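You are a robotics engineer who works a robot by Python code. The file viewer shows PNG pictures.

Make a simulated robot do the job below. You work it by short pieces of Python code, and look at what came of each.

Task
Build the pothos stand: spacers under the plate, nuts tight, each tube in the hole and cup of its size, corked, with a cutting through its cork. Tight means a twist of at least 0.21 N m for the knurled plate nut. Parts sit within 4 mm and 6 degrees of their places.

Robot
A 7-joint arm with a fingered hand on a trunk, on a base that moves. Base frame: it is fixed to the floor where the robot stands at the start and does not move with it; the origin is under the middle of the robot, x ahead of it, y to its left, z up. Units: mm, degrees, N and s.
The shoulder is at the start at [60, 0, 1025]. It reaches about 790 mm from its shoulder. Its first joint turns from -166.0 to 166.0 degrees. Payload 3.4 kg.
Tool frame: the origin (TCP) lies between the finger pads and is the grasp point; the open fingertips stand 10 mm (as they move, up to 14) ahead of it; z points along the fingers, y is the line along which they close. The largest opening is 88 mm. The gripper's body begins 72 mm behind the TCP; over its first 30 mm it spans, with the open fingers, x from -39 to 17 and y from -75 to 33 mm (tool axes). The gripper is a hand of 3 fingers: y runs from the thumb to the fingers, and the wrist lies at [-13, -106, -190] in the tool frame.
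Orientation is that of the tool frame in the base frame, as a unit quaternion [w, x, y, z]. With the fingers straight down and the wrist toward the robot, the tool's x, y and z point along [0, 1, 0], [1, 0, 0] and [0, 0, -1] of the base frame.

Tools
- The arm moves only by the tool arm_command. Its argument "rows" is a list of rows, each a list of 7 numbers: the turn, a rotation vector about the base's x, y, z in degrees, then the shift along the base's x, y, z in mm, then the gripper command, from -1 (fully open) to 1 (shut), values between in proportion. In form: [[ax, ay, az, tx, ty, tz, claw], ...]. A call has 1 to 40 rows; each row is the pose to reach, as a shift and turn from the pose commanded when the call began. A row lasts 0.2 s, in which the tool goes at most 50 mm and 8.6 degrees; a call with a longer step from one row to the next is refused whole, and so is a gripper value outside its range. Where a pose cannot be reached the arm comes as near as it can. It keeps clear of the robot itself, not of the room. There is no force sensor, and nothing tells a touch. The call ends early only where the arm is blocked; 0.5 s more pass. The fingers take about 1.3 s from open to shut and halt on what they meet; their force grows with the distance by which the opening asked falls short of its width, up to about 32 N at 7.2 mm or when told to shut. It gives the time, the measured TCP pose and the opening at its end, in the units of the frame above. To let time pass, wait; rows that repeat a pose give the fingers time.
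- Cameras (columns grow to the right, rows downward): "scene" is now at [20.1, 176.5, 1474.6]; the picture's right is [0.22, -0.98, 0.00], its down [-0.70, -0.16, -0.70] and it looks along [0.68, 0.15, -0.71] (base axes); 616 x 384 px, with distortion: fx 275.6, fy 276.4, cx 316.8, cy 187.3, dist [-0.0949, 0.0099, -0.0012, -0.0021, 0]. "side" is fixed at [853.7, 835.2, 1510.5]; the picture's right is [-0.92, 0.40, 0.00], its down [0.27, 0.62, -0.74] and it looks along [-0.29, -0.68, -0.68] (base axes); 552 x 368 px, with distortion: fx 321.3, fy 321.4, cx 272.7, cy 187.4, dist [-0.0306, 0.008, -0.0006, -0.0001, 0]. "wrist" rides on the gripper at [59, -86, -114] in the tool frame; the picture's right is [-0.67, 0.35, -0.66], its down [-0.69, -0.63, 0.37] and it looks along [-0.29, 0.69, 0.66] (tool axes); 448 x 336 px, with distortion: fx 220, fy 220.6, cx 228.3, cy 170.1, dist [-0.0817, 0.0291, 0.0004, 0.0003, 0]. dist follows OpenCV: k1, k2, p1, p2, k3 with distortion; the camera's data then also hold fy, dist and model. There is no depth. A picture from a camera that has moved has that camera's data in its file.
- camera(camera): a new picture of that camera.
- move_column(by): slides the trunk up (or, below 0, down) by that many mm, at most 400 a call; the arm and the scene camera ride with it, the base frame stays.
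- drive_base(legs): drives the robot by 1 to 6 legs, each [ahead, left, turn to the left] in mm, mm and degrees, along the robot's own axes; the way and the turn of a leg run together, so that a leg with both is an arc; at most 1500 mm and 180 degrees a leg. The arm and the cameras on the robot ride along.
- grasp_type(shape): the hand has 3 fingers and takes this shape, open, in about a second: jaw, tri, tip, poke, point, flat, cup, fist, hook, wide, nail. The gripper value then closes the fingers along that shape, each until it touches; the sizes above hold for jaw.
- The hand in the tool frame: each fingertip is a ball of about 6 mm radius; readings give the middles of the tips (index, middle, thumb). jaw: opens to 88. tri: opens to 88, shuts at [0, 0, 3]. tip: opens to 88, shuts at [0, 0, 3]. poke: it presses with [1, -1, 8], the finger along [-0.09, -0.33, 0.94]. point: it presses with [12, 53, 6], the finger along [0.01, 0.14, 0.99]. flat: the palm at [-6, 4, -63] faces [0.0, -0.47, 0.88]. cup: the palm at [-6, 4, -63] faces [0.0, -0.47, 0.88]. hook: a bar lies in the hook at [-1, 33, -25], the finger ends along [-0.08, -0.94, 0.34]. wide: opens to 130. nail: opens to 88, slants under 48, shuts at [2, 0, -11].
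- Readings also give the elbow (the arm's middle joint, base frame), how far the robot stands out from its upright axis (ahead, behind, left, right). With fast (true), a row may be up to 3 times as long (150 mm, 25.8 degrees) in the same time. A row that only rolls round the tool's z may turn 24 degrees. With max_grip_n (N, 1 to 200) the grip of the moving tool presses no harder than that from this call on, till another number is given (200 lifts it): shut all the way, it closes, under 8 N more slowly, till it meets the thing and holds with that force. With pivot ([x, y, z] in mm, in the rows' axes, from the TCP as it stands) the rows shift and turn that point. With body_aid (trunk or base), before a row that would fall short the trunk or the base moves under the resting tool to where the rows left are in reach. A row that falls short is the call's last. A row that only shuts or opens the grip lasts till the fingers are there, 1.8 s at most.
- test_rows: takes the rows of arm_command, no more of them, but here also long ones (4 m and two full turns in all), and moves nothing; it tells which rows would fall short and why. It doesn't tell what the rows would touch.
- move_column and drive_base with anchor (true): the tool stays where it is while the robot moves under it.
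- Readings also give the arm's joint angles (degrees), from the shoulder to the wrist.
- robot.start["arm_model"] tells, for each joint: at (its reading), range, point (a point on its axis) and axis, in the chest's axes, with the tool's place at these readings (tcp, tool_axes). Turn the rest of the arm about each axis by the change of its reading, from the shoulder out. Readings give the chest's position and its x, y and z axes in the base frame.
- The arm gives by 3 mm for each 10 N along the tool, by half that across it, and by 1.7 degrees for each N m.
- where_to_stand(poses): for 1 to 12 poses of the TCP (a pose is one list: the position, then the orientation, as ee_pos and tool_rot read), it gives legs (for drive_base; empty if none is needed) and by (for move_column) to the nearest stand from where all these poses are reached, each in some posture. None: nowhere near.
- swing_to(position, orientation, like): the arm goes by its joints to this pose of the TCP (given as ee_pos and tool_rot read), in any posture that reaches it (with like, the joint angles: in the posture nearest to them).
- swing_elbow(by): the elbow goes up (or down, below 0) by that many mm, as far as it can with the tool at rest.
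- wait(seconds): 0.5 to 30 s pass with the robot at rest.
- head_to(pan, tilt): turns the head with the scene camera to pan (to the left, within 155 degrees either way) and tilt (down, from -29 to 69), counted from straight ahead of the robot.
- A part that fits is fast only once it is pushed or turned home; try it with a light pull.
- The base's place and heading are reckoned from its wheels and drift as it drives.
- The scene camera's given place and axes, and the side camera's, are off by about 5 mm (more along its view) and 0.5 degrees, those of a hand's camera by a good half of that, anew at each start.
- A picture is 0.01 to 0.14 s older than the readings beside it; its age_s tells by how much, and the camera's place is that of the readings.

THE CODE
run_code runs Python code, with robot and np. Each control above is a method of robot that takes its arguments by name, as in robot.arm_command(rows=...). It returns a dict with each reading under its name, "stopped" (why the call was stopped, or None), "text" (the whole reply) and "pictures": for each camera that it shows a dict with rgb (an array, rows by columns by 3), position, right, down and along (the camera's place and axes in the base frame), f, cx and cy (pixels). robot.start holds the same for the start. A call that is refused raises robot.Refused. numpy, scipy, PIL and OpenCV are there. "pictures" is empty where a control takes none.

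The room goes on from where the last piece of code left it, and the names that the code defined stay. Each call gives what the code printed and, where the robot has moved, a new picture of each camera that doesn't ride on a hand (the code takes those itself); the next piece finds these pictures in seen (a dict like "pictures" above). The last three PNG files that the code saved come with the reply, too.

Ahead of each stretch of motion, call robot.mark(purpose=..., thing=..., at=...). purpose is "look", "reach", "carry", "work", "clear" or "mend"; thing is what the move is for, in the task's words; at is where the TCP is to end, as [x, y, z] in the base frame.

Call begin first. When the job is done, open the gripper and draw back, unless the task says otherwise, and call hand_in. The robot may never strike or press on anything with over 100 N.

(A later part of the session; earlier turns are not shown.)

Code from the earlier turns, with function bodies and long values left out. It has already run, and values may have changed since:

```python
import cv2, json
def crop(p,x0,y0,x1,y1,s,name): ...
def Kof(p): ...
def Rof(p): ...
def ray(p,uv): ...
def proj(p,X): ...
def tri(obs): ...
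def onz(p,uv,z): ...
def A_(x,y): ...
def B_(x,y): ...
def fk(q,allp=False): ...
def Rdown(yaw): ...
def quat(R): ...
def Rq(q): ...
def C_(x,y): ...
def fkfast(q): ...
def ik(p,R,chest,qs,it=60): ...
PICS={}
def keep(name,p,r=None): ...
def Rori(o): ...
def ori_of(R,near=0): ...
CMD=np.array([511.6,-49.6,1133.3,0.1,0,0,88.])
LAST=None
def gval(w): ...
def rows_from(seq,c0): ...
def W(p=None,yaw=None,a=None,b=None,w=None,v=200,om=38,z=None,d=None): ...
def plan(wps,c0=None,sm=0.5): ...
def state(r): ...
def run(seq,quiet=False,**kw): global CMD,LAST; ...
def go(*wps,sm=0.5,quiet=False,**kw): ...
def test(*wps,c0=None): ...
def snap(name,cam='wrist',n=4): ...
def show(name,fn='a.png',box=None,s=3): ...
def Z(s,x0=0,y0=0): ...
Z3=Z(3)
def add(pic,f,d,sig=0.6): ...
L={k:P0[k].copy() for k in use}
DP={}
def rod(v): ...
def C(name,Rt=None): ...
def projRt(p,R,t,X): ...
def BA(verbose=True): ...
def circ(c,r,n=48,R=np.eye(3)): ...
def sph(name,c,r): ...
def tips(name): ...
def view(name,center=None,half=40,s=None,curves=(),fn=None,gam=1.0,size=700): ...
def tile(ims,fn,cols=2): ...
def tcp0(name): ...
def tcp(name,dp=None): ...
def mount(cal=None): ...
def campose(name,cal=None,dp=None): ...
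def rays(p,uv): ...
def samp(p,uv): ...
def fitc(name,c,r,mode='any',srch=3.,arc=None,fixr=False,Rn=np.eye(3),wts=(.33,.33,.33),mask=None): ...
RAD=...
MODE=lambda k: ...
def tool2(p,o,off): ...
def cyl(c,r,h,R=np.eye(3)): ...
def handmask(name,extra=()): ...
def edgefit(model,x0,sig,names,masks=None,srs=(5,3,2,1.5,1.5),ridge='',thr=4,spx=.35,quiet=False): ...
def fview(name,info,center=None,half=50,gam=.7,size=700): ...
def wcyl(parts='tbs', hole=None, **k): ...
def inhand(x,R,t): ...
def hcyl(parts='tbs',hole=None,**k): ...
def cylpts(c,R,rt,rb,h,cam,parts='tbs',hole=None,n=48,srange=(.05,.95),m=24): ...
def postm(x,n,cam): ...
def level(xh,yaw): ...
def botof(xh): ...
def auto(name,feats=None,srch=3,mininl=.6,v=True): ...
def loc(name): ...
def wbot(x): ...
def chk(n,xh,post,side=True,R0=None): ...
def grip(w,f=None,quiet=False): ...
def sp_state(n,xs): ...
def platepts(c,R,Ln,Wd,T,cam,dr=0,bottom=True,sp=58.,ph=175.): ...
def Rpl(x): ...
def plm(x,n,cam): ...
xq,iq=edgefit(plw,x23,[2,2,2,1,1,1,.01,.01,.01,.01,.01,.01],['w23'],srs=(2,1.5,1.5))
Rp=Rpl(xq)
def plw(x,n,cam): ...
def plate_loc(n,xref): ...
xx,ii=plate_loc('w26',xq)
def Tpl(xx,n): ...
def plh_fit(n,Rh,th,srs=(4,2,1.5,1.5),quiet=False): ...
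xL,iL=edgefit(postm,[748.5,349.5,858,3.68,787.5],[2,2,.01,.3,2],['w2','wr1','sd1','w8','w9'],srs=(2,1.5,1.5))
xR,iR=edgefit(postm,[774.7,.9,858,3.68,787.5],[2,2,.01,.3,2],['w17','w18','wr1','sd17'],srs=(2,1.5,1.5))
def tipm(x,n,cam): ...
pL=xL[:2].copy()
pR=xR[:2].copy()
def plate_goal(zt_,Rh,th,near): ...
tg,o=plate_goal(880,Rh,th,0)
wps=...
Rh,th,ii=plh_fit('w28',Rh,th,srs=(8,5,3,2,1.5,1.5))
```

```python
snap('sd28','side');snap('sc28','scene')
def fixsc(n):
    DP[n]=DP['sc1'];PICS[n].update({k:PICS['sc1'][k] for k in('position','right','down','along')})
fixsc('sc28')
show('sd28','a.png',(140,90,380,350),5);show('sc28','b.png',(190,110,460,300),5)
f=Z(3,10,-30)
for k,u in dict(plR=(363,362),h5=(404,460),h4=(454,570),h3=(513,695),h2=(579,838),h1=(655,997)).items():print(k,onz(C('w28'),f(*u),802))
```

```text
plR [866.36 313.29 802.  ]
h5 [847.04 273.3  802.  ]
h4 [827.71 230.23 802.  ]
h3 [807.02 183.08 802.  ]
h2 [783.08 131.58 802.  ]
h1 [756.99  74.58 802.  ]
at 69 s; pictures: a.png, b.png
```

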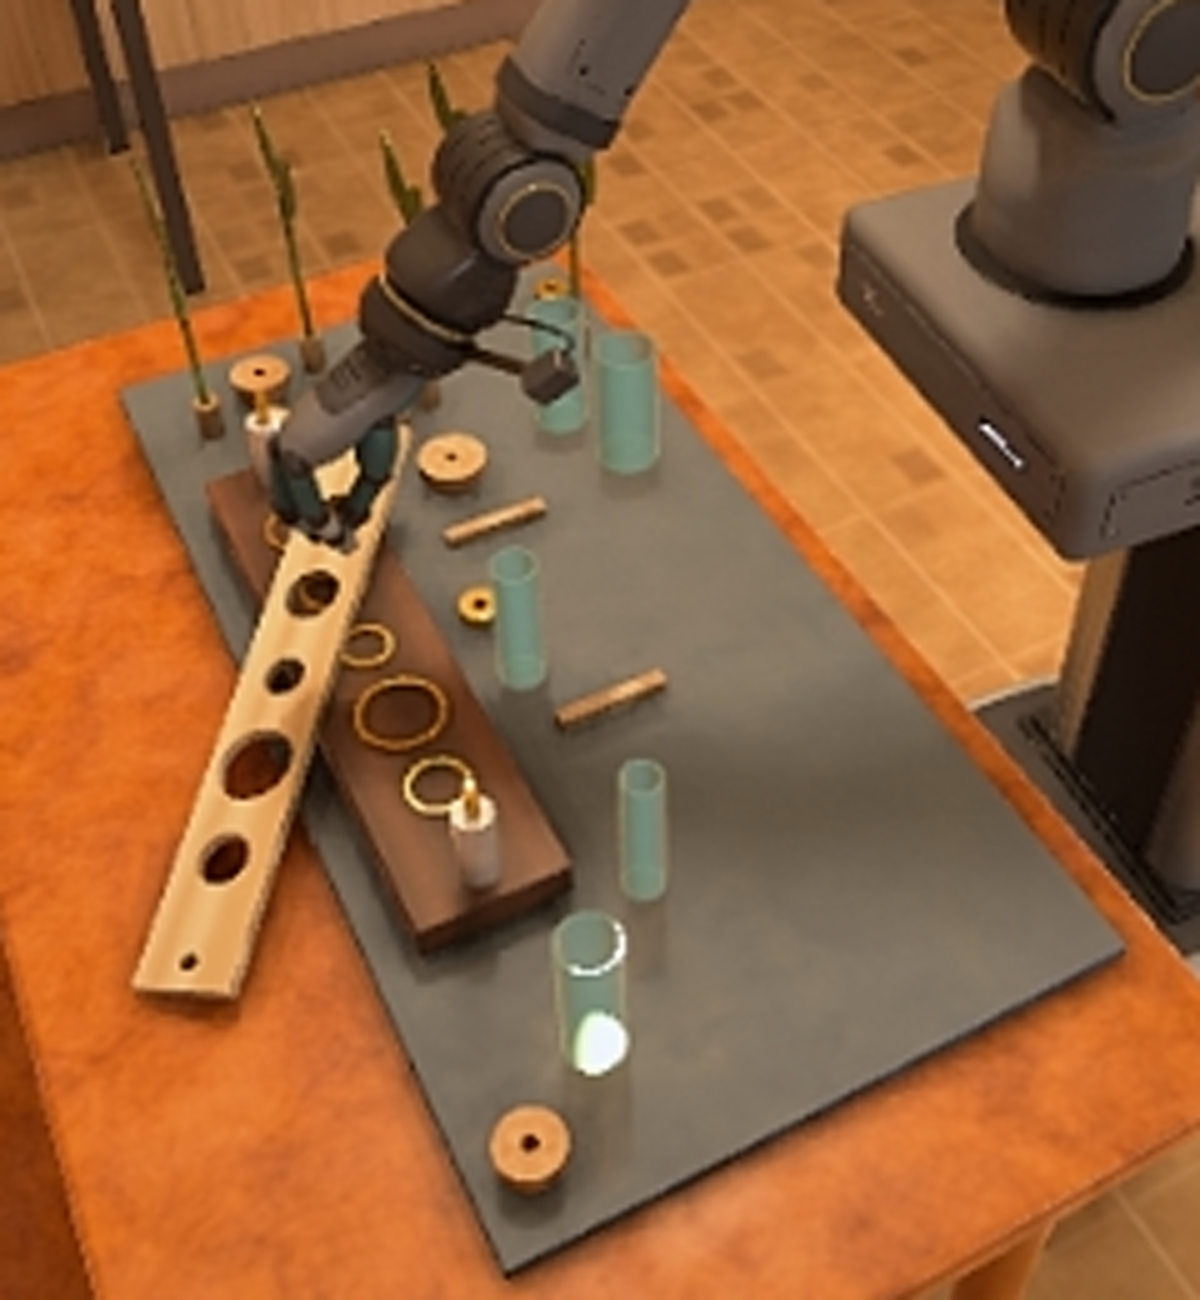

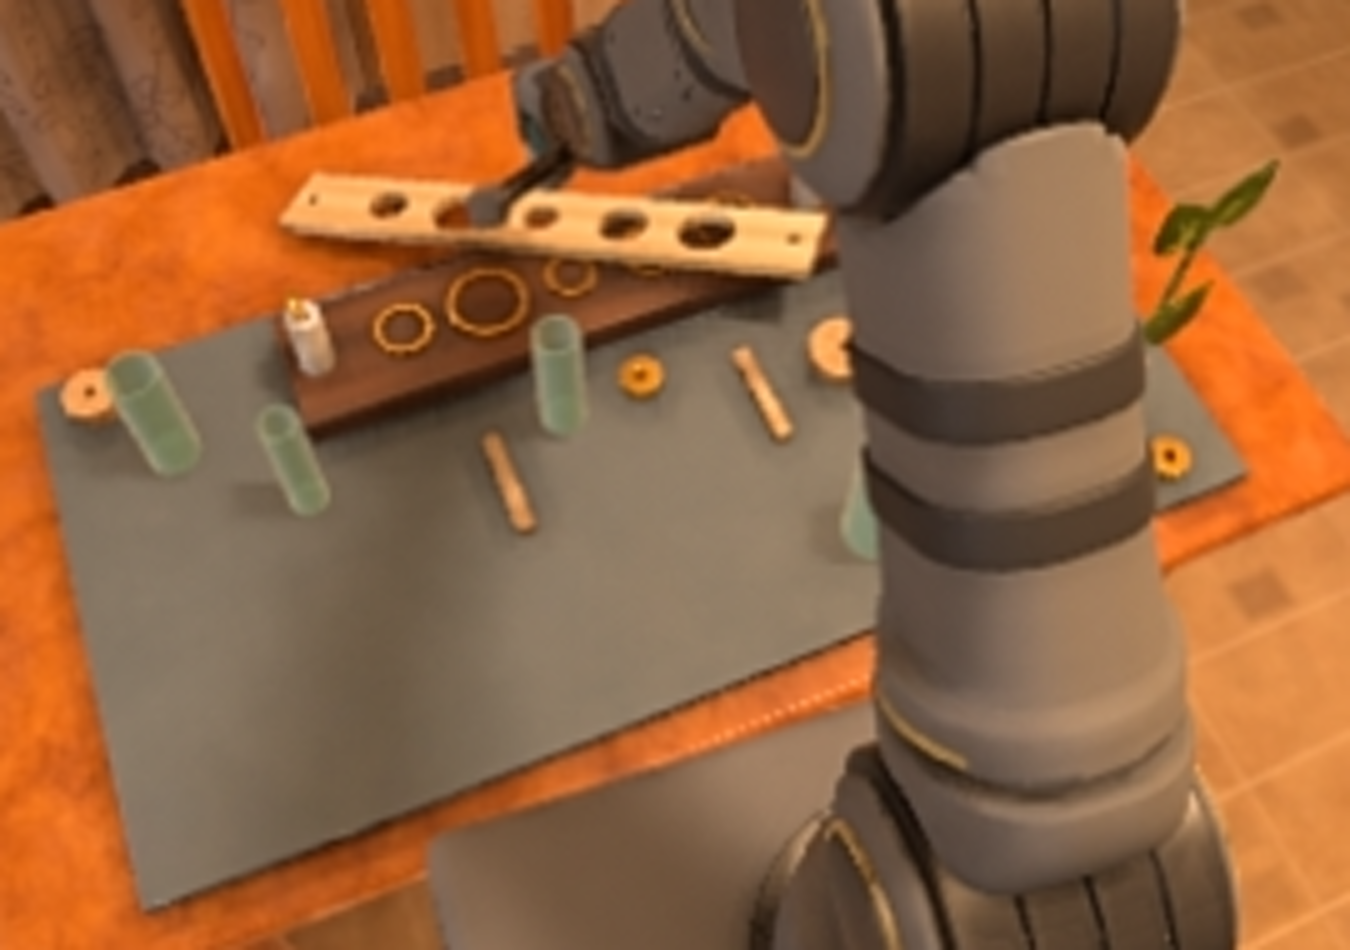

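```python
fw=Z(3,10,-30);fs=Z(5,140,90);fc=Z(5,190,110)
Xs={}
for k,(a,b,c) in dict(plR=((363,362),(189,961),(315,200)),h5=((404,460),(225,859),(388,205)),h3=((513,695),(285,676),(540,216)),h2=((579,838),(312,592),(623,223))).items():
    X,e_=tri([(C('w28'),fw(*a)),(C('sd28'),fs(*b)),(C('sc28'),fc(*c))]);Xs[k]=X;print(k,X,e_)
e=Xs['plR']-Xs['h2'];e/=np.linalg.norm(e);x0=[*Xs['h3'],np.degrees(np.arctan2(e[1],e[0])),0,-np.degrees(np.arcsin(e[2]))]
def Rpl(x): return rod([0,0,x[3]])@rod([0,x[5],0])@rod([x[4],0,0])
best=None
for r0 in(-15,0,15):
    x0[4]=r0;xx,ii=edgefit(plw,x0,[3,3,3,2,20,2],['w28'],srs=(6,4,3,2,1.5,1.5));sc_=np.median(np.abs(ii['w28']['e']))
    if best is None or sc_<best[0]:best=(sc_,xx,ii)
_,xq,ii=best;Rp=Rpl(xq);cp=xq[:3]
print([ (cp+Rp@[s*190,t*29.2,-8]).round(1) for s in(-1,1) for t in(-1,1)])
print('base corners',[onz(C('sc1'),Z(5,190,90)(*u),788).round(1) for u in[(305,520),(856,335),(270,410),(800,245)]])
print('far edge',onz(C('w16'),Z3(0,405),788),onz(C('w16'),Z3(600,575),788),onz(C('w17'),Z3(511,603),788),'near',onz(C('w17'),Z3(490,847),788),onz(C('w16'),Z3(0,716),788))
tile([fview('w28',ii,(210,190),150,size=900)],'a.png',1)
```

```text
plR [902.27 327.62 763.23] [2.3743256917980204, 0.8459053323050741, 3.0279739554451828]
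h5 [871.77 278.63 772.45] [1.7062785032474124, 0.21978000894257743, 1.8774122711732601]
h3 [811.93 181.39 792.92] [1.3344559896838069, 0.20540517286211318, 1.5142118004924894]
h2 [781.27 131.94 803.04] [1.1001956669352686, 1.0062295073830176, 1.6686580855175042]
fit [808.73 183.55 795.62  58.1    5.53   9.88] sd [0.18 0.17 0.27 0.09 0.14 0.11] {'w28': (252, 0.25)}
fit [808.73 183.55 795.62  58.1    5.53   9.88] sd [0.18 0.17 0.27 0.09 0.14 0.11] {'w28': (252, 0.25)}
fit [812.8  181.27 794.43  58.18  13.05   9.76] sd [0.11 0.1  0.16 0.06 0.1  0.07] {'w28': (333, 0.11)}
[array([735.4,   6.1, 812.4]), array([688.2,  37.9, 825.4]), array([932.9, 324.3, 748. ]), array([885.7, 356.2, 761. ])]
base corners [array([703.1, 364.6, 788. ]), array([732.7, -18.5, 788. ]), array([793.3, 371.7, 788. ]), array([819.7, -11.6, 788. ])]
far edge [797.79 274.66 788.  ] [816.63  48.69 788.  ] [820.61 -13.14 788.  ] near [732.49 -21.71 788.  ] [710.77 236.88 788.  ]
at 69 s; pictures: a.png
```

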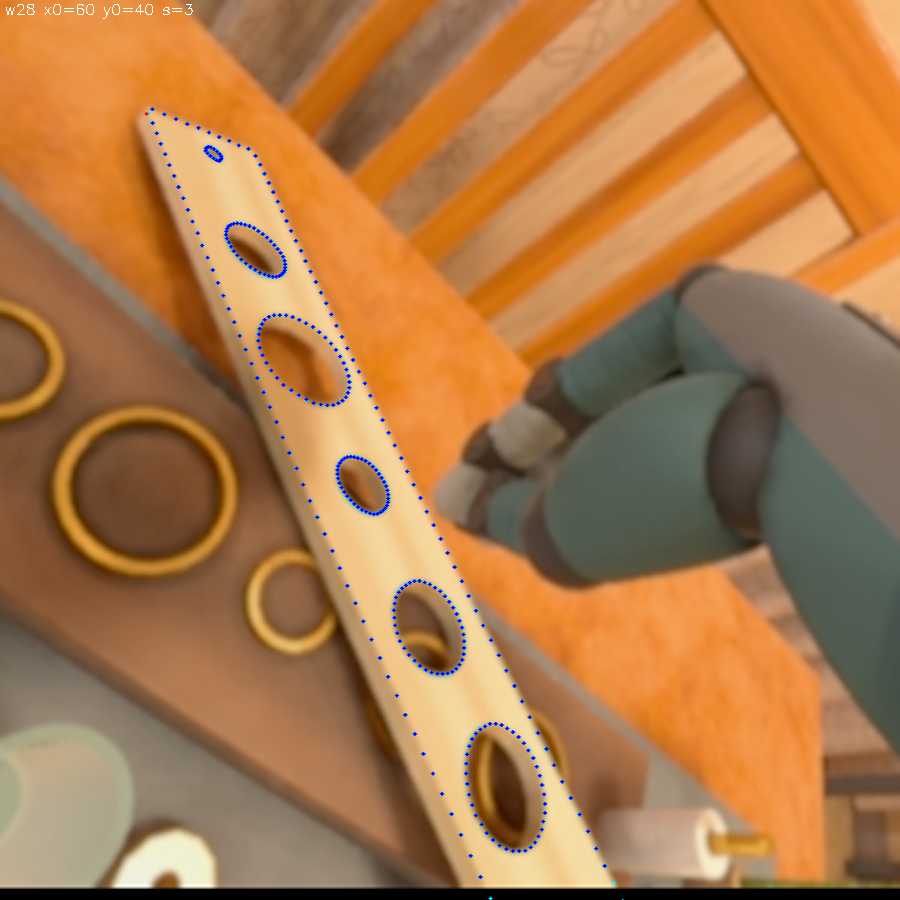

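```python
Rt=np.array([Rp[:,0],-Rp[:,1],-Rp[:,2]]).T;op=ori_of(Rt,0);zt=Rt[:,2];e=loc('w28')
gp=tool2(cp-Rp[:,2]*1.5+Rp[:,0]*1.5,op,[-1.5,-0.3,0]);print(op,gp)
wps=[W(gp-zt*60-e,*op,w=66,v=100,om=30),W(gp-zt*25-e,v=70)]
test(*wps,W(gp))
robot.mark(purpose='mend',thing='plate',at=gp.tolist())
go(*wps)
snap('w29');auto('w29');loc('w29')
xx,ii=edgefit(plw,xq,[3,3,3,2,2,2],['w29'],srs=(6,4,3,2,1.5,1.5))
print('tips in plate frame',[(Rpl(xx).T@(p-xx[:3])).round(1) for p in tips('w29')],Tpl(xx,'w29'))
tile([fview('w29',ii,(190,170),170,size=1100)],'a.png',1)
```

```text
w28 n 3 dp [-0.03  0.75  0.19  0.05  0.   -0.04] true-cmd [-0.37  1.7  -1.25] [ 0.03 -0.14 -0.12]
[-34.07  12.86 -10.01] [814.18 183.59 792.41]
every row is in reach
fingertips at the last pose, as now bent (base frame): [[817.0, 189.0, 788.0], [813.0, 177.0, 790.0], [815.0, 183.0, 791.0]]
pos [821.7 183.8 816.8] err [ 0.18  1.38 -0.87] ori [-34.15  12.72  -9.98] w 66.2 q [-29.0, 68.1, -35.3, 66.2, 12.9, 40.7, 37.5] stop None
w29 cup2(x) [ 0.2 -0.2] i0.71; cup3(x) [0.  0.4] i0.49; cup4(x) [ 1.2 -1.7] i0.22; cup5(x) [ 0.  -0.5] i0.53; corkM(x) [-0.4 -1.9] i0.51; corkS(x) [0.5 7.6] i0.38
w29 n 0 dp None true-cmd [ 0.45  1.11 -0.51] [-0.03 -0.09  0.01]
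fit [813.07 181.49 795.26  58.06  13.02   9.81] sd [0.03 0.04 0.07 0.02 0.11 0.04] {'w29': (284, 0.1)}
tips in plate frame [array([  6.9, -39.2,  18.7]), array([ -6.6, -39.3,  21.4]), array([ 2.6, 38.7, 21.5])] (array([[ 1.,  0.,  0.],
       [ 0., -1.,  0.],
       [ 0., -0., -1.]]), array([-2.64, -1.24, 23.55]))
at 72 s; pictures: scene, side, a.png
```

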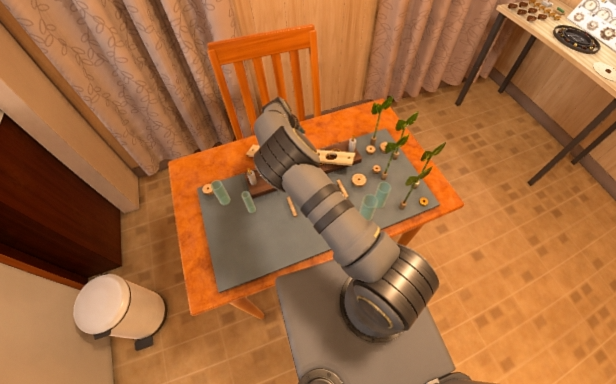

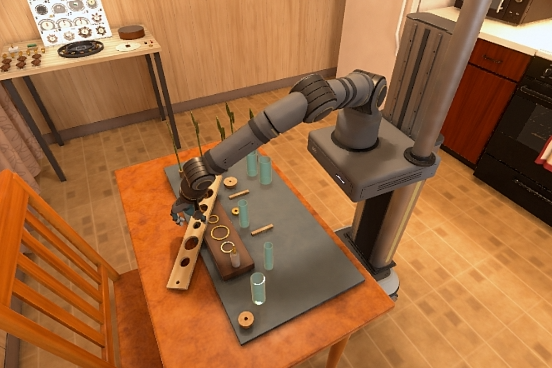

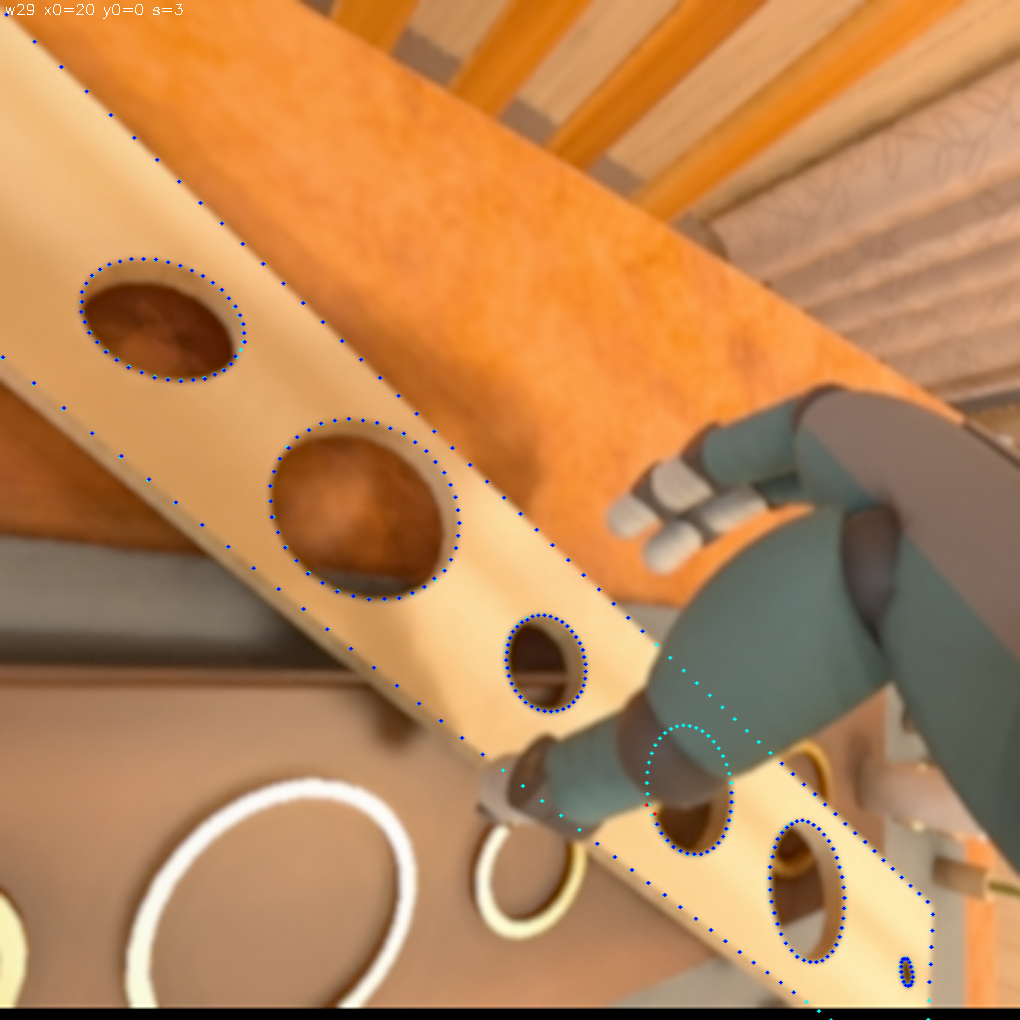

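```python
go(W(d=Rt@[0.2,-.9,8],v=40),W(d=Rt@[0,0,17.5],v=40),sm=.4)
snap('w30');xx,ii=edgefit(plw,xx,[3,3,3,2,2,2],['w30'],srs=(4,3,2,1.5,1.5));Rh,th=Tpl(xx,'w30');print(th)
grip(0,15)
snap('w31');Rh,th,ii=plh_fit('w31',Rh,th,srs=(8,5,3,2,1.5,1.5));print(th)
robot.mark(purpose='carry',thing='plate',at=[761.5,177,845])
go(W(d=[2,0,25],v=35),sm=.4)
snap('w32');Rh,th,ii=plh_fit('w32',Rh,th,srs=(8,5,3,2,1.5,1.5));print(th,Rh,LAST['fingertips'])
tile([view('w30',(215,210),70,gam=.8),view('w32',(215,210),70,gam=.8)],'a.png')
```

```text
pos [813.3 184.3 793. ] err [-0.49  1.76 -0.35] ori [-34.07  12.77 -10.07] w 66.5 q [-29.5, 70.2, -34.6, 67.4, 13.2, 37.7, 38.6] stop None
fit [811.66 180.99 795.13  58.14  13.11   9.86] sd [0.03 0.04 0.06 0.02 0.09 0.03] {'w30': (271, 0.13)}
[-4.25 -0.22 -1.38]
grip 54.0 [[4.7, 33.4, 4.0], [-9.0, 34.3, 2.9], [-0.2, -32.2, 2.7]]
fit [ 0.83  1.06 -0.57 -0.2  -0.15 -0.36] sd [0.04 0.04 0.05 0.09 0.03 0.03] {'w31': (274, 0.13)}
[-3.42  0.84 -1.96]
pos [816.5 185.8 816.8] err [ 0.71  3.26 -1.55] ori [-34.07  12.77 -10.07] w 51.7 q [-29.8, 67.2, -35.2, 68.1, 12.6, 39.8, 37.8] stop None
fit [-0.16 -0.18  0.07 -0.1  -0.69  0.14] sd [0.04 0.04 0.05 0.09 0.03 0.03] {'w32': (271, 0.12)}
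[-3.59  0.66 -1.88] [[ 1.    0.01 -0.01]
 [ 0.01 -1.   -0.  ]
 [-0.01  0.   -1.  ]] [[4.7, 33.4, 4.0], [-8.6, 32.8, 3.6], [-0.2, -32.2, 2.7]]
at 76 s; pictures: scene, side, a.png
```

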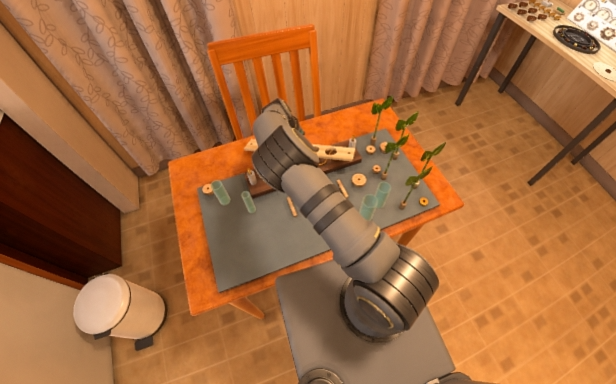

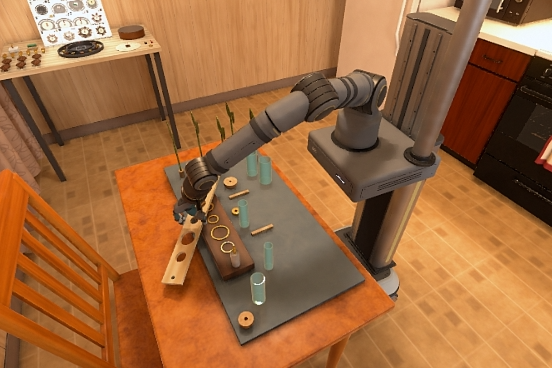

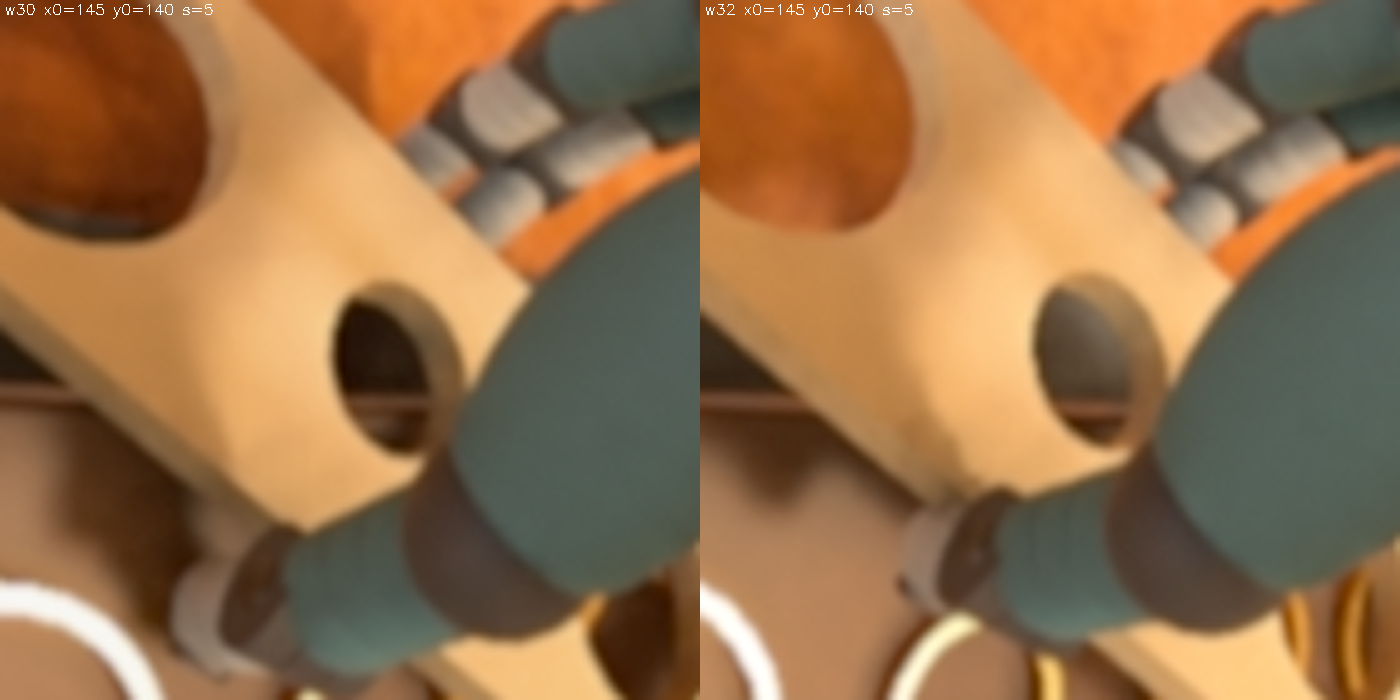

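```python
tg,o=plate_goal(876,Rh,th,0);print(tg,o)
go(W([808,182,888],yaw=-31,a=o[1],b=o[2],v=70,om=15),sm=.6)
snap('w33');th0=th.copy();Rh,th,ii=plh_fit('w33',Rh,th,srs=(8,5,3,2,1.5,1.5));print(th,LAST['fingertips'])
assert abs(th[2]-th0[2])<1 and LAST['grip_width']>45
tg,o=plate_goal(874,Rh,th,0);e=np.array([0,1.7,-1.])
go(W([tg[0],tg[1]-1.7,885],*o,v=60,om=20),W(tg-e,v=25),sm=.6)
snap('w34');snap('sd34','side');snap('sc34','scene');fixsc('sc34');Rh,th,ii=plh_fit('w34',Rh,th,srs=(8,5,3,2,1.5,1.5));print(th,LAST['fingertips'])
auto('w34');loc('w34')
show('w34','a.png');tile([view('sd34',[*pL,865],25),view('sd34',[*pR,865],25),view('sc34',[*pL,865],25),view('sc34',[*pR,865],25)],'b.png')
```

```text
[761.13 179.22 874.07] [ 4.66  0.14 -0.8 ]
pos [807.2 183.9 885.5] err [-0.8  1.9 -2.5] ori [-30.92  -0.    -0.92] w 51.8 q [-41.5, 50.5, -42.2, 93.8, 10.7, 18.6, 39.9] stop None
fit [-0.11 -0.    0.06 -0.02 -0.24  0.42] sd [0.05 0.05 0.05 0.09 0.03 0.03] {'w33': (271, 0.15)}
[-3.69  0.66 -1.82] [[5.2, 33.0, 2.5], [-8.6, 32.8, 3.6], [-0.2, -32.2, 2.7]]
pos [761.1 177.6 872.8] err [-0.05 -0.02 -0.31] ori [ 3.97 -0.04 -1.06] w 51.5 q [1.0, 33.8, 2.2, 111.1, -7.3, -1.9, 3.2] stop None
fit [ 0.29 -0.39 -0.03 -0.14  0.97 -1.01] sd [0.05 0.05 0.05 0.09 0.03 0.03] {'w34': (274, 0.14)}
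[-3.4   0.27 -1.85] [[5.2, 33.0, 2.5], [-10.2, 32.7, 3.1], [-0.8, -32.2, 3.2]]
w34 cup1(x) [-0.1 -1.7] i0.53; cup2(x) [ 0.6 -1.5] i0.58; cup3 [ 0.1 -0.8] i0.74; cup5 [ 0.1 -0.7] i0.64
w34 n 2 dp [-0.01  0.54 -0.12  0.02  0.   -0.  ] true-cmd [ 0.26  0.58 -0.65] [-0.23 -0.12  0.01]
at 81 s; pictures: scene, side, a.png, b.png
```

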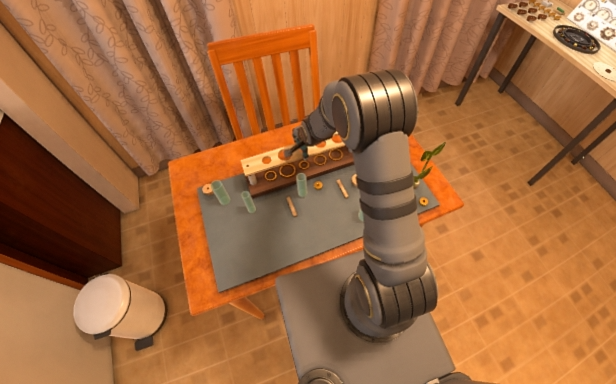

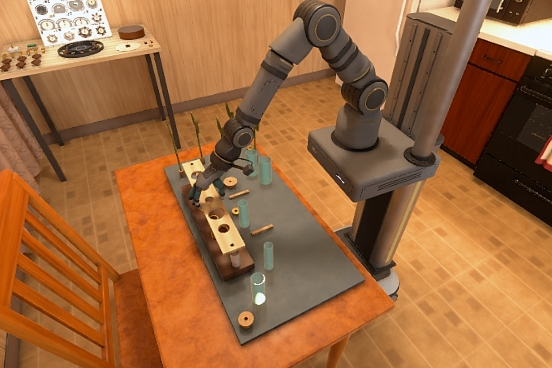

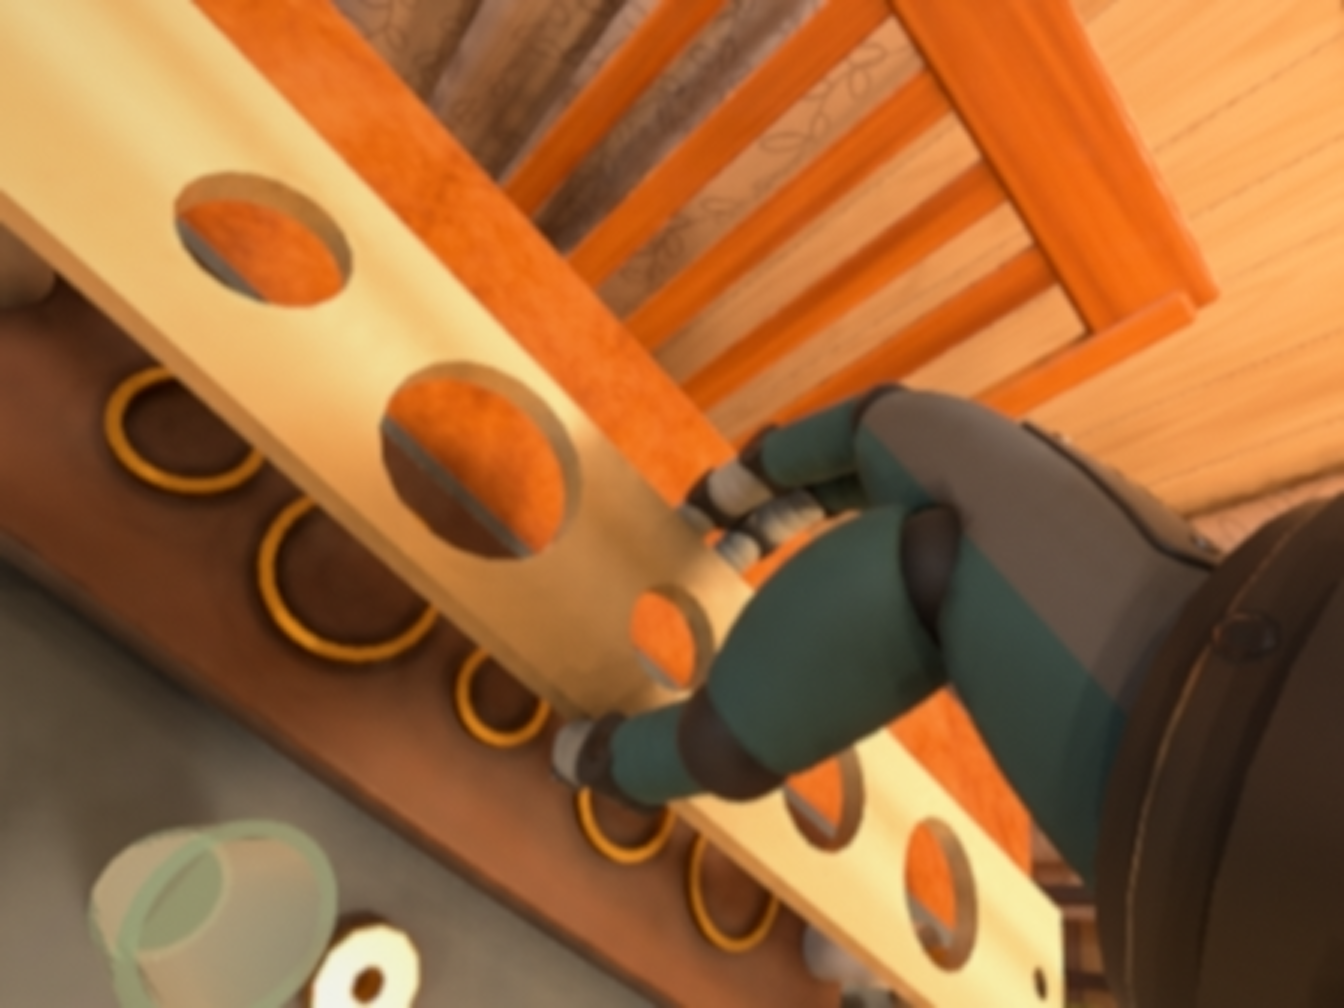

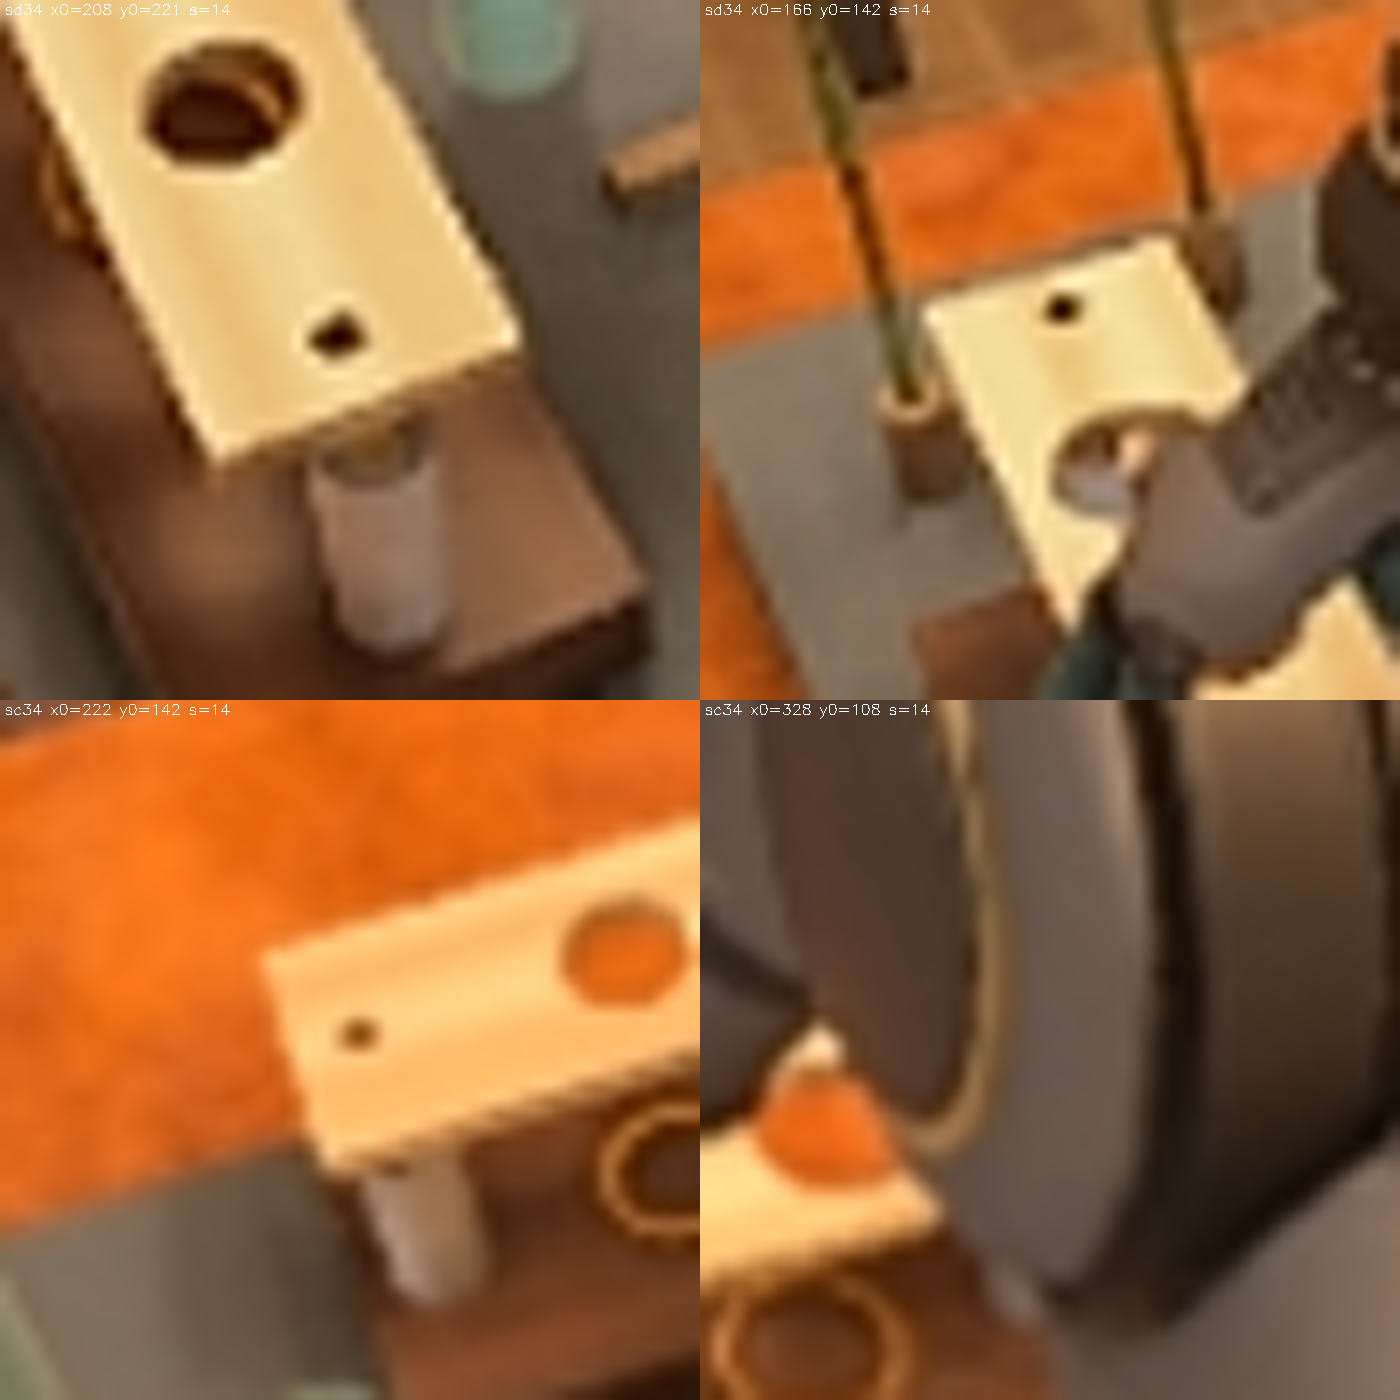

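```python
def polymask(name,polys,base=None,dil=5):
    p=C(name);M=np.zeros(p['rgb'].shape[:2],np.uint8)
    for P in polys:
        P=np.asarray(P,float);u=proj(p,P) if P.shape[1]==3 else P;cv2.fillPoly(M,[np.round(u).astype(np.int32)],1)
    M=cv2.dilate(M,np.ones((dil,dil),np.uint8));b=base or handmask(name)
    return lambda u:b(u)&(M[np.clip(np.round(u[:,1]).astype(int),0,M.shape[0]-1),np.clip(np.round(u[:,0]).astype(int),0,M.shape[1]-1)]==0)
def platepoly(c,R):
    s=np.linspace(-190,190,20);return [np.vstack([c+np.outer(s,R[:,0])+29.3*R[:,1]-dz*R[:,2],c+np.outer(s[::-1],R[:,0])-29.3*R[:,1]-dz*R[:,2]]) for dz in(0,8)]
def ringpts(keys):
    P=[];T=[];K=[]
    for k in keys:
        th=np.arange(48)*2*np.pi/48;d=np.c_[np.cos(th),np.sin(th),0*th];P.append(L[k]+RAD[k]*d);T.append(np.cross([0,0,1],d));K+=['r' if k[:3]=='cup' else 'e']*48
    return np.vstack(P),np.vstack(T),np.array(K)
CUPS=[f'cup{i}' for i in range(1,6)]
def loc2(name,mask,pts=None,sig=(.8,.12),v=True):
    DP[name]=np.zeros(6);piv=np.array(PICS[name]['ee_pos']);P0_,T_,K_=pts if pts is not None else ringpts(CUPS)
    def m(x,n,cam):
        Q=rod(x[3:]);return piv+(P0_-piv-x[:3])@Q,T_@Q,K_
    x,ii=edgefit(m,np.zeros(6),[sig[0]]*3+[sig[1]]*3,[name],masks={name:mask},srs=(3,2,1.5,1.5),ridge='r',quiet=not v,spx=.5)
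    DP[name]=x;R,t=tcp(name);c=PICS[name]['cmd']
    if v:print(name,'true-cmd',t-c[:3],ori_of(R,c[3])-c[3:6])
    return ii
def ends(c,R): 
    a=c+R[:,0]*174.95-8*R[:,2];b=c-R[:,0]*174.95-8*R[:,2];return np.r_[a[:2]-pL,a[2]],np.r_[b[:2]-pR,b[2]]
def plate_state(n,side=True):
    global Rh,th
    Rh,th,ii=plh_fit(n,Rh,th,srs=(6,4,2,1.5,1.5));R,t=tcp(n);il=loc2(n,polymask(n,platepoly(t+R@th,R@Rh)))
    R,t=tcp(n);c,Rw=t+R@th,R@Rh;print('wrist: holes - posts',*ends(c,Rw),'roll',np.degrees(Rw[2,1]).round(2))
    out=[c,Rw,il]
    if side:
        sn='sd'+n[1:];cn='sc'+n[1:]
        def m(x,nn,cam): return platepts(c+x[:3],rod(x[3:6])@Rw,380.6,58.4,8,cam,-.2,False,58.,174.95)
        Rt_,tt=tcp(n);hb=[tt+Rt_@[a,b,z] for a in(-45,25) for b in(-110,55) for z in(10,-200)]
        x,i2=edgefit(m,np.zeros(6),[2,.3,.2,.1,.1,.6],[sn],masks={sn:polymask(sn,[cv2.convexHull(proj(C(sn),hb).astype(np.float32))[:,0]])},srs=(3,2,1.5),quiet=True);print('side:  holes - posts',*ends(c+x[:3],rod(x[3:6])@Rw));out.append(i2)
    return out
c,Rw,il,i2=plate_state('w34')
tile([fview('w34',il,(150,220),130,size=800),fview('sd34',i2,half=55,size=800)],'a.png')
```

```text
fit [ 0.  0.  0. -0.  0. -0.] sd [0.05 0.05 0.05 0.09 0.03 0.03] {'w34': (274, 0.14)}
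fit [ 0.09  0.66 -0.21 -0.02 -0.01 -0.12] sd [0.18 0.17 0.18 0.09 0.12 0.05] {'w34': (121, 0.16)}
w34 true-cmd [ 0.35  0.7  -0.75] [-0.34 -0.13 -0.03]
wrist: holes - posts [  4.1   -0.59 863.24] [ -4.17  -1.15 869.31] roll -0.28
side:  holes - posts [  4.    -0.24 862.88] [ -3.99  -0.77 869.41]
at 81 s; pictures: a.png
```

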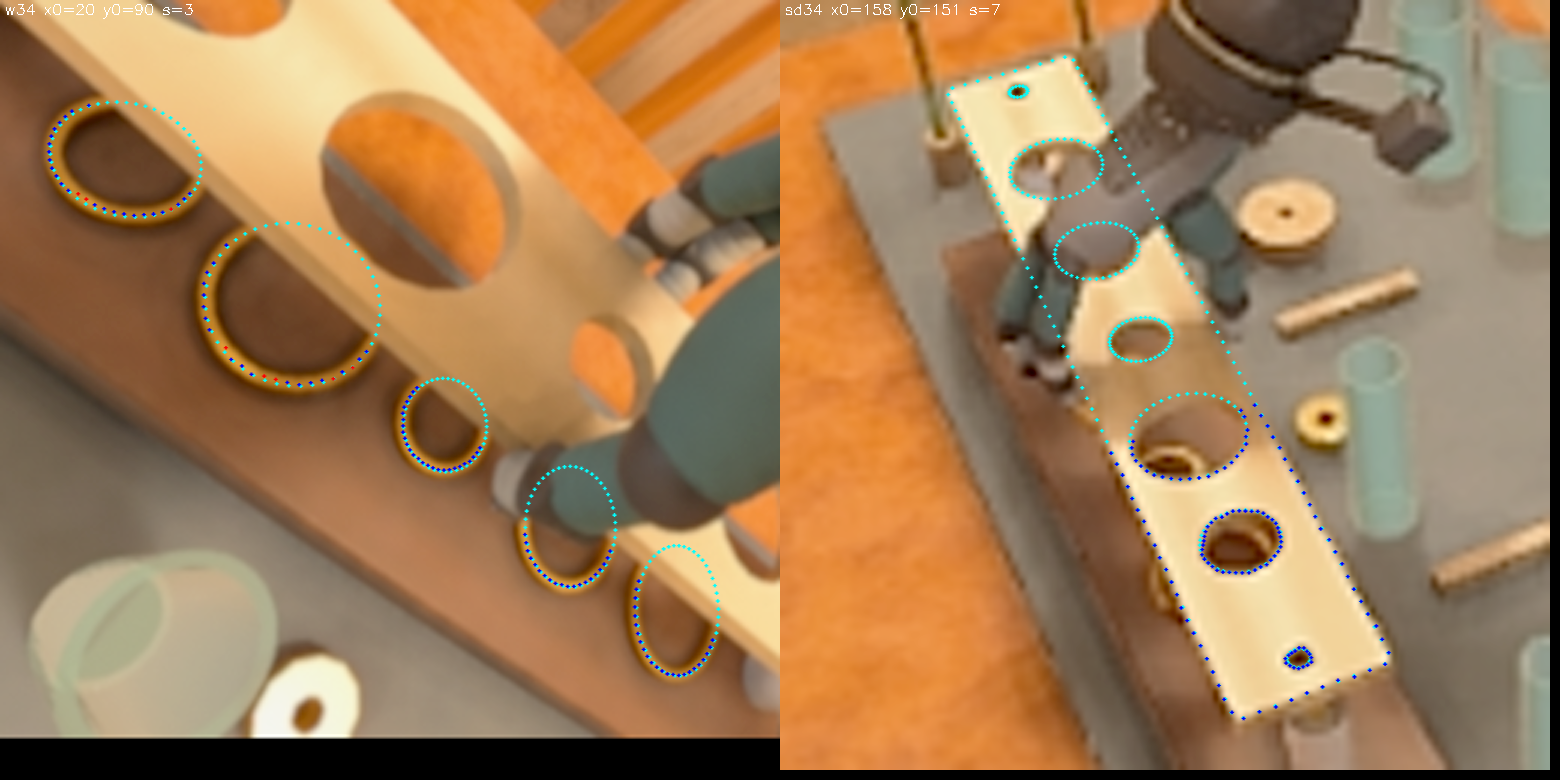

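```python
def nudge(c,Rw,zL,zR,gain=1.,T=.8,extra=(0,0)):
    """move so that the plate's holes are over the posts with bottom heights zL,zR"""
    e=np.r_[pL-pR,zL-zR];e/=np.linalg.norm(e);f=np.cross([0,0,1],e);f/=np.linalg.norm(f);Rg=np.array([e,f,np.cross(e,f)]).T
    cg=np.r_[(pL+pR)/2+extra,(zL+zR)/2]+8*Rg[:,2]
    Q=Rg@Rw.T;Rc=Rori(CMD[3:6]);tt=c-(Rw@Rh.T)@th
    dp=(cg-Q@(c-tt))-tt;o=ori_of(Q@Rc,CMD[3]);print('nudge',dp,o-CMD[3:6])
    v=max(np.linalg.norm(dp),.1)/T;return go(W(CMD[:3]+dp,*o,v=min(v,25),om=5),sm=.4)
nudge(c,Rw,863.6,866.5)
snap('w35');snap('sd35','side');c,Rw,il,i2=plate_state('w35')
```

```text
nudge [-0.01  0.8  -1.19] [1.36 0.27 0.53]
pos [761.8 181.1 869.5] err [ 0.66  2.68 -2.42] ori [ 5.43  0.11 -0.56] w 51.5 q [4.6, 34.5, 5.8, 110.5, -8.8, -1.5, 2.2] stop None
fit [-0.12  0.   -0.   -0.04  0.15  0.25] sd [0.05 0.04 0.05 0.09 0.03 0.03] {'w35': (273, 0.14)}
fit [-0.65 -0.39  1.57  0.05  0.03  0.11] sd [0.18 0.17 0.18 0.09 0.12 0.05] {'w35': (120, 0.16)}
w35 true-cmd [ 0.23  1.43 -0.13] [-0.03 -0.23  0.02]
wrist: holes - posts [ -1.77   0.49 863.93] [  1.63   0.7  867.42] roll -0.14
side:  holes - posts [  0.74   1.06 863.44] [  1.78   1.09 867.55]
at 83 s; pictures: scene, side
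```

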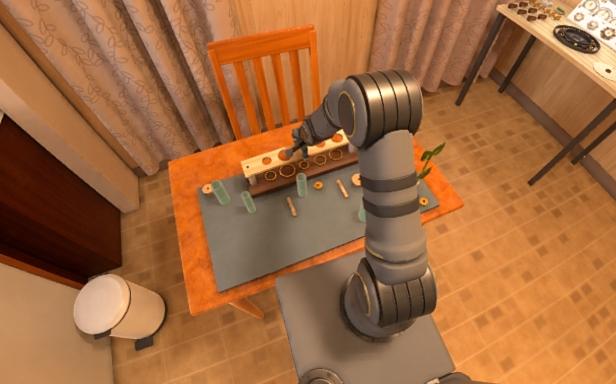

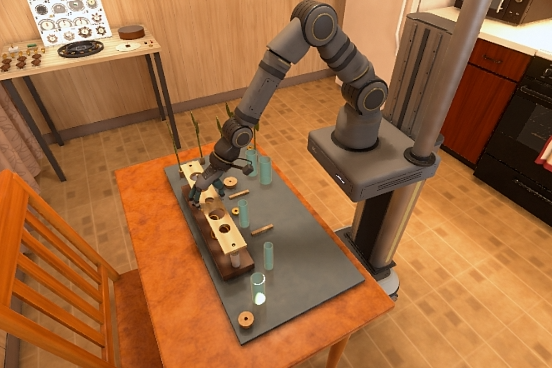

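```python
def darkspot(n,X,r=3):
    p=C(n);u=proj(p,X)[0]
    for _ in range(4):
        x0,y0=np.round(u).astype(int);G=p['rgb'][y0-r:y0+r+1,x0-r:x0+r+1].astype(float).mean(2);bg=np.median(np.r_[G[0],G[-1],G[:,0],G[:,-1]]);w=np.clip(bg-G-8,0,None)
        yy,xx=np.mgrid[-r:r+1,-r:r+1];u=np.array([x0+(w*xx).sum()/w.sum(),y0+(w*yy).sum()/w.sum()])
    return u
def holespots(n,c,Rw,which=(1,-1)):
    for sg in which:
        X=c+sg*Rw[:,0]*174.95;u=darkspot(n,X);print(n,'L' if sg>0 else 'R',u,onz(C(n),u,X[2])[:2]-(pL if sg>0 else pR),'pred',X[:2]-(pL if sg>0 else pR))
snap('sc35','scene');fixsc('sc35')
holespots('sd35',c,Rw);holespots('sc35',c,Rw,(1,))
snap('sd35b','side');holespots('sd35b',c,Rw)
snap('w35b');plh_fit('w35b',Rh,th)
tile([fview('sd35',i2,c+Rw[:,0]*150,half=22),view('sd35',c+Rw[:,0]*150,22,curves=[circ(c+Rw[:,0]*174.95,4.3),circ(c+Rw[:,0]*116,15)]),view('sd35',c-Rw[:,0]*150,22,curves=[circ(c-Rw[:,0]*174.95,4.3),circ(c-Rw[:,0]*116,20)]),fview('w35',il,(150,220),115)],'a.png')
```

```text
sd35 L [233.13 244.27] [0.47 1.46] pred [-1.8   0.56]
sd35 R [189.66 164.77] [2.65 0.39] pred [1.6  0.78]
sc35 L [247.17 166.57] [-5.66 -0.33] pred [-1.8   0.56]
sd35b L [233.14 244.27] [0.46 1.47] pred [-1.8   0.56]
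sd35b R [189.67 164.78] [2.64 0.43] pred [1.6  0.78]
fit [ 0.   -0.   -0.02  0.01 -0.    0.01] sd [0.04 0.04 0.05 0.09 0.03 0.03] {'w35b': (273, 0.13)}
at 83 s; pictures: a.png
```

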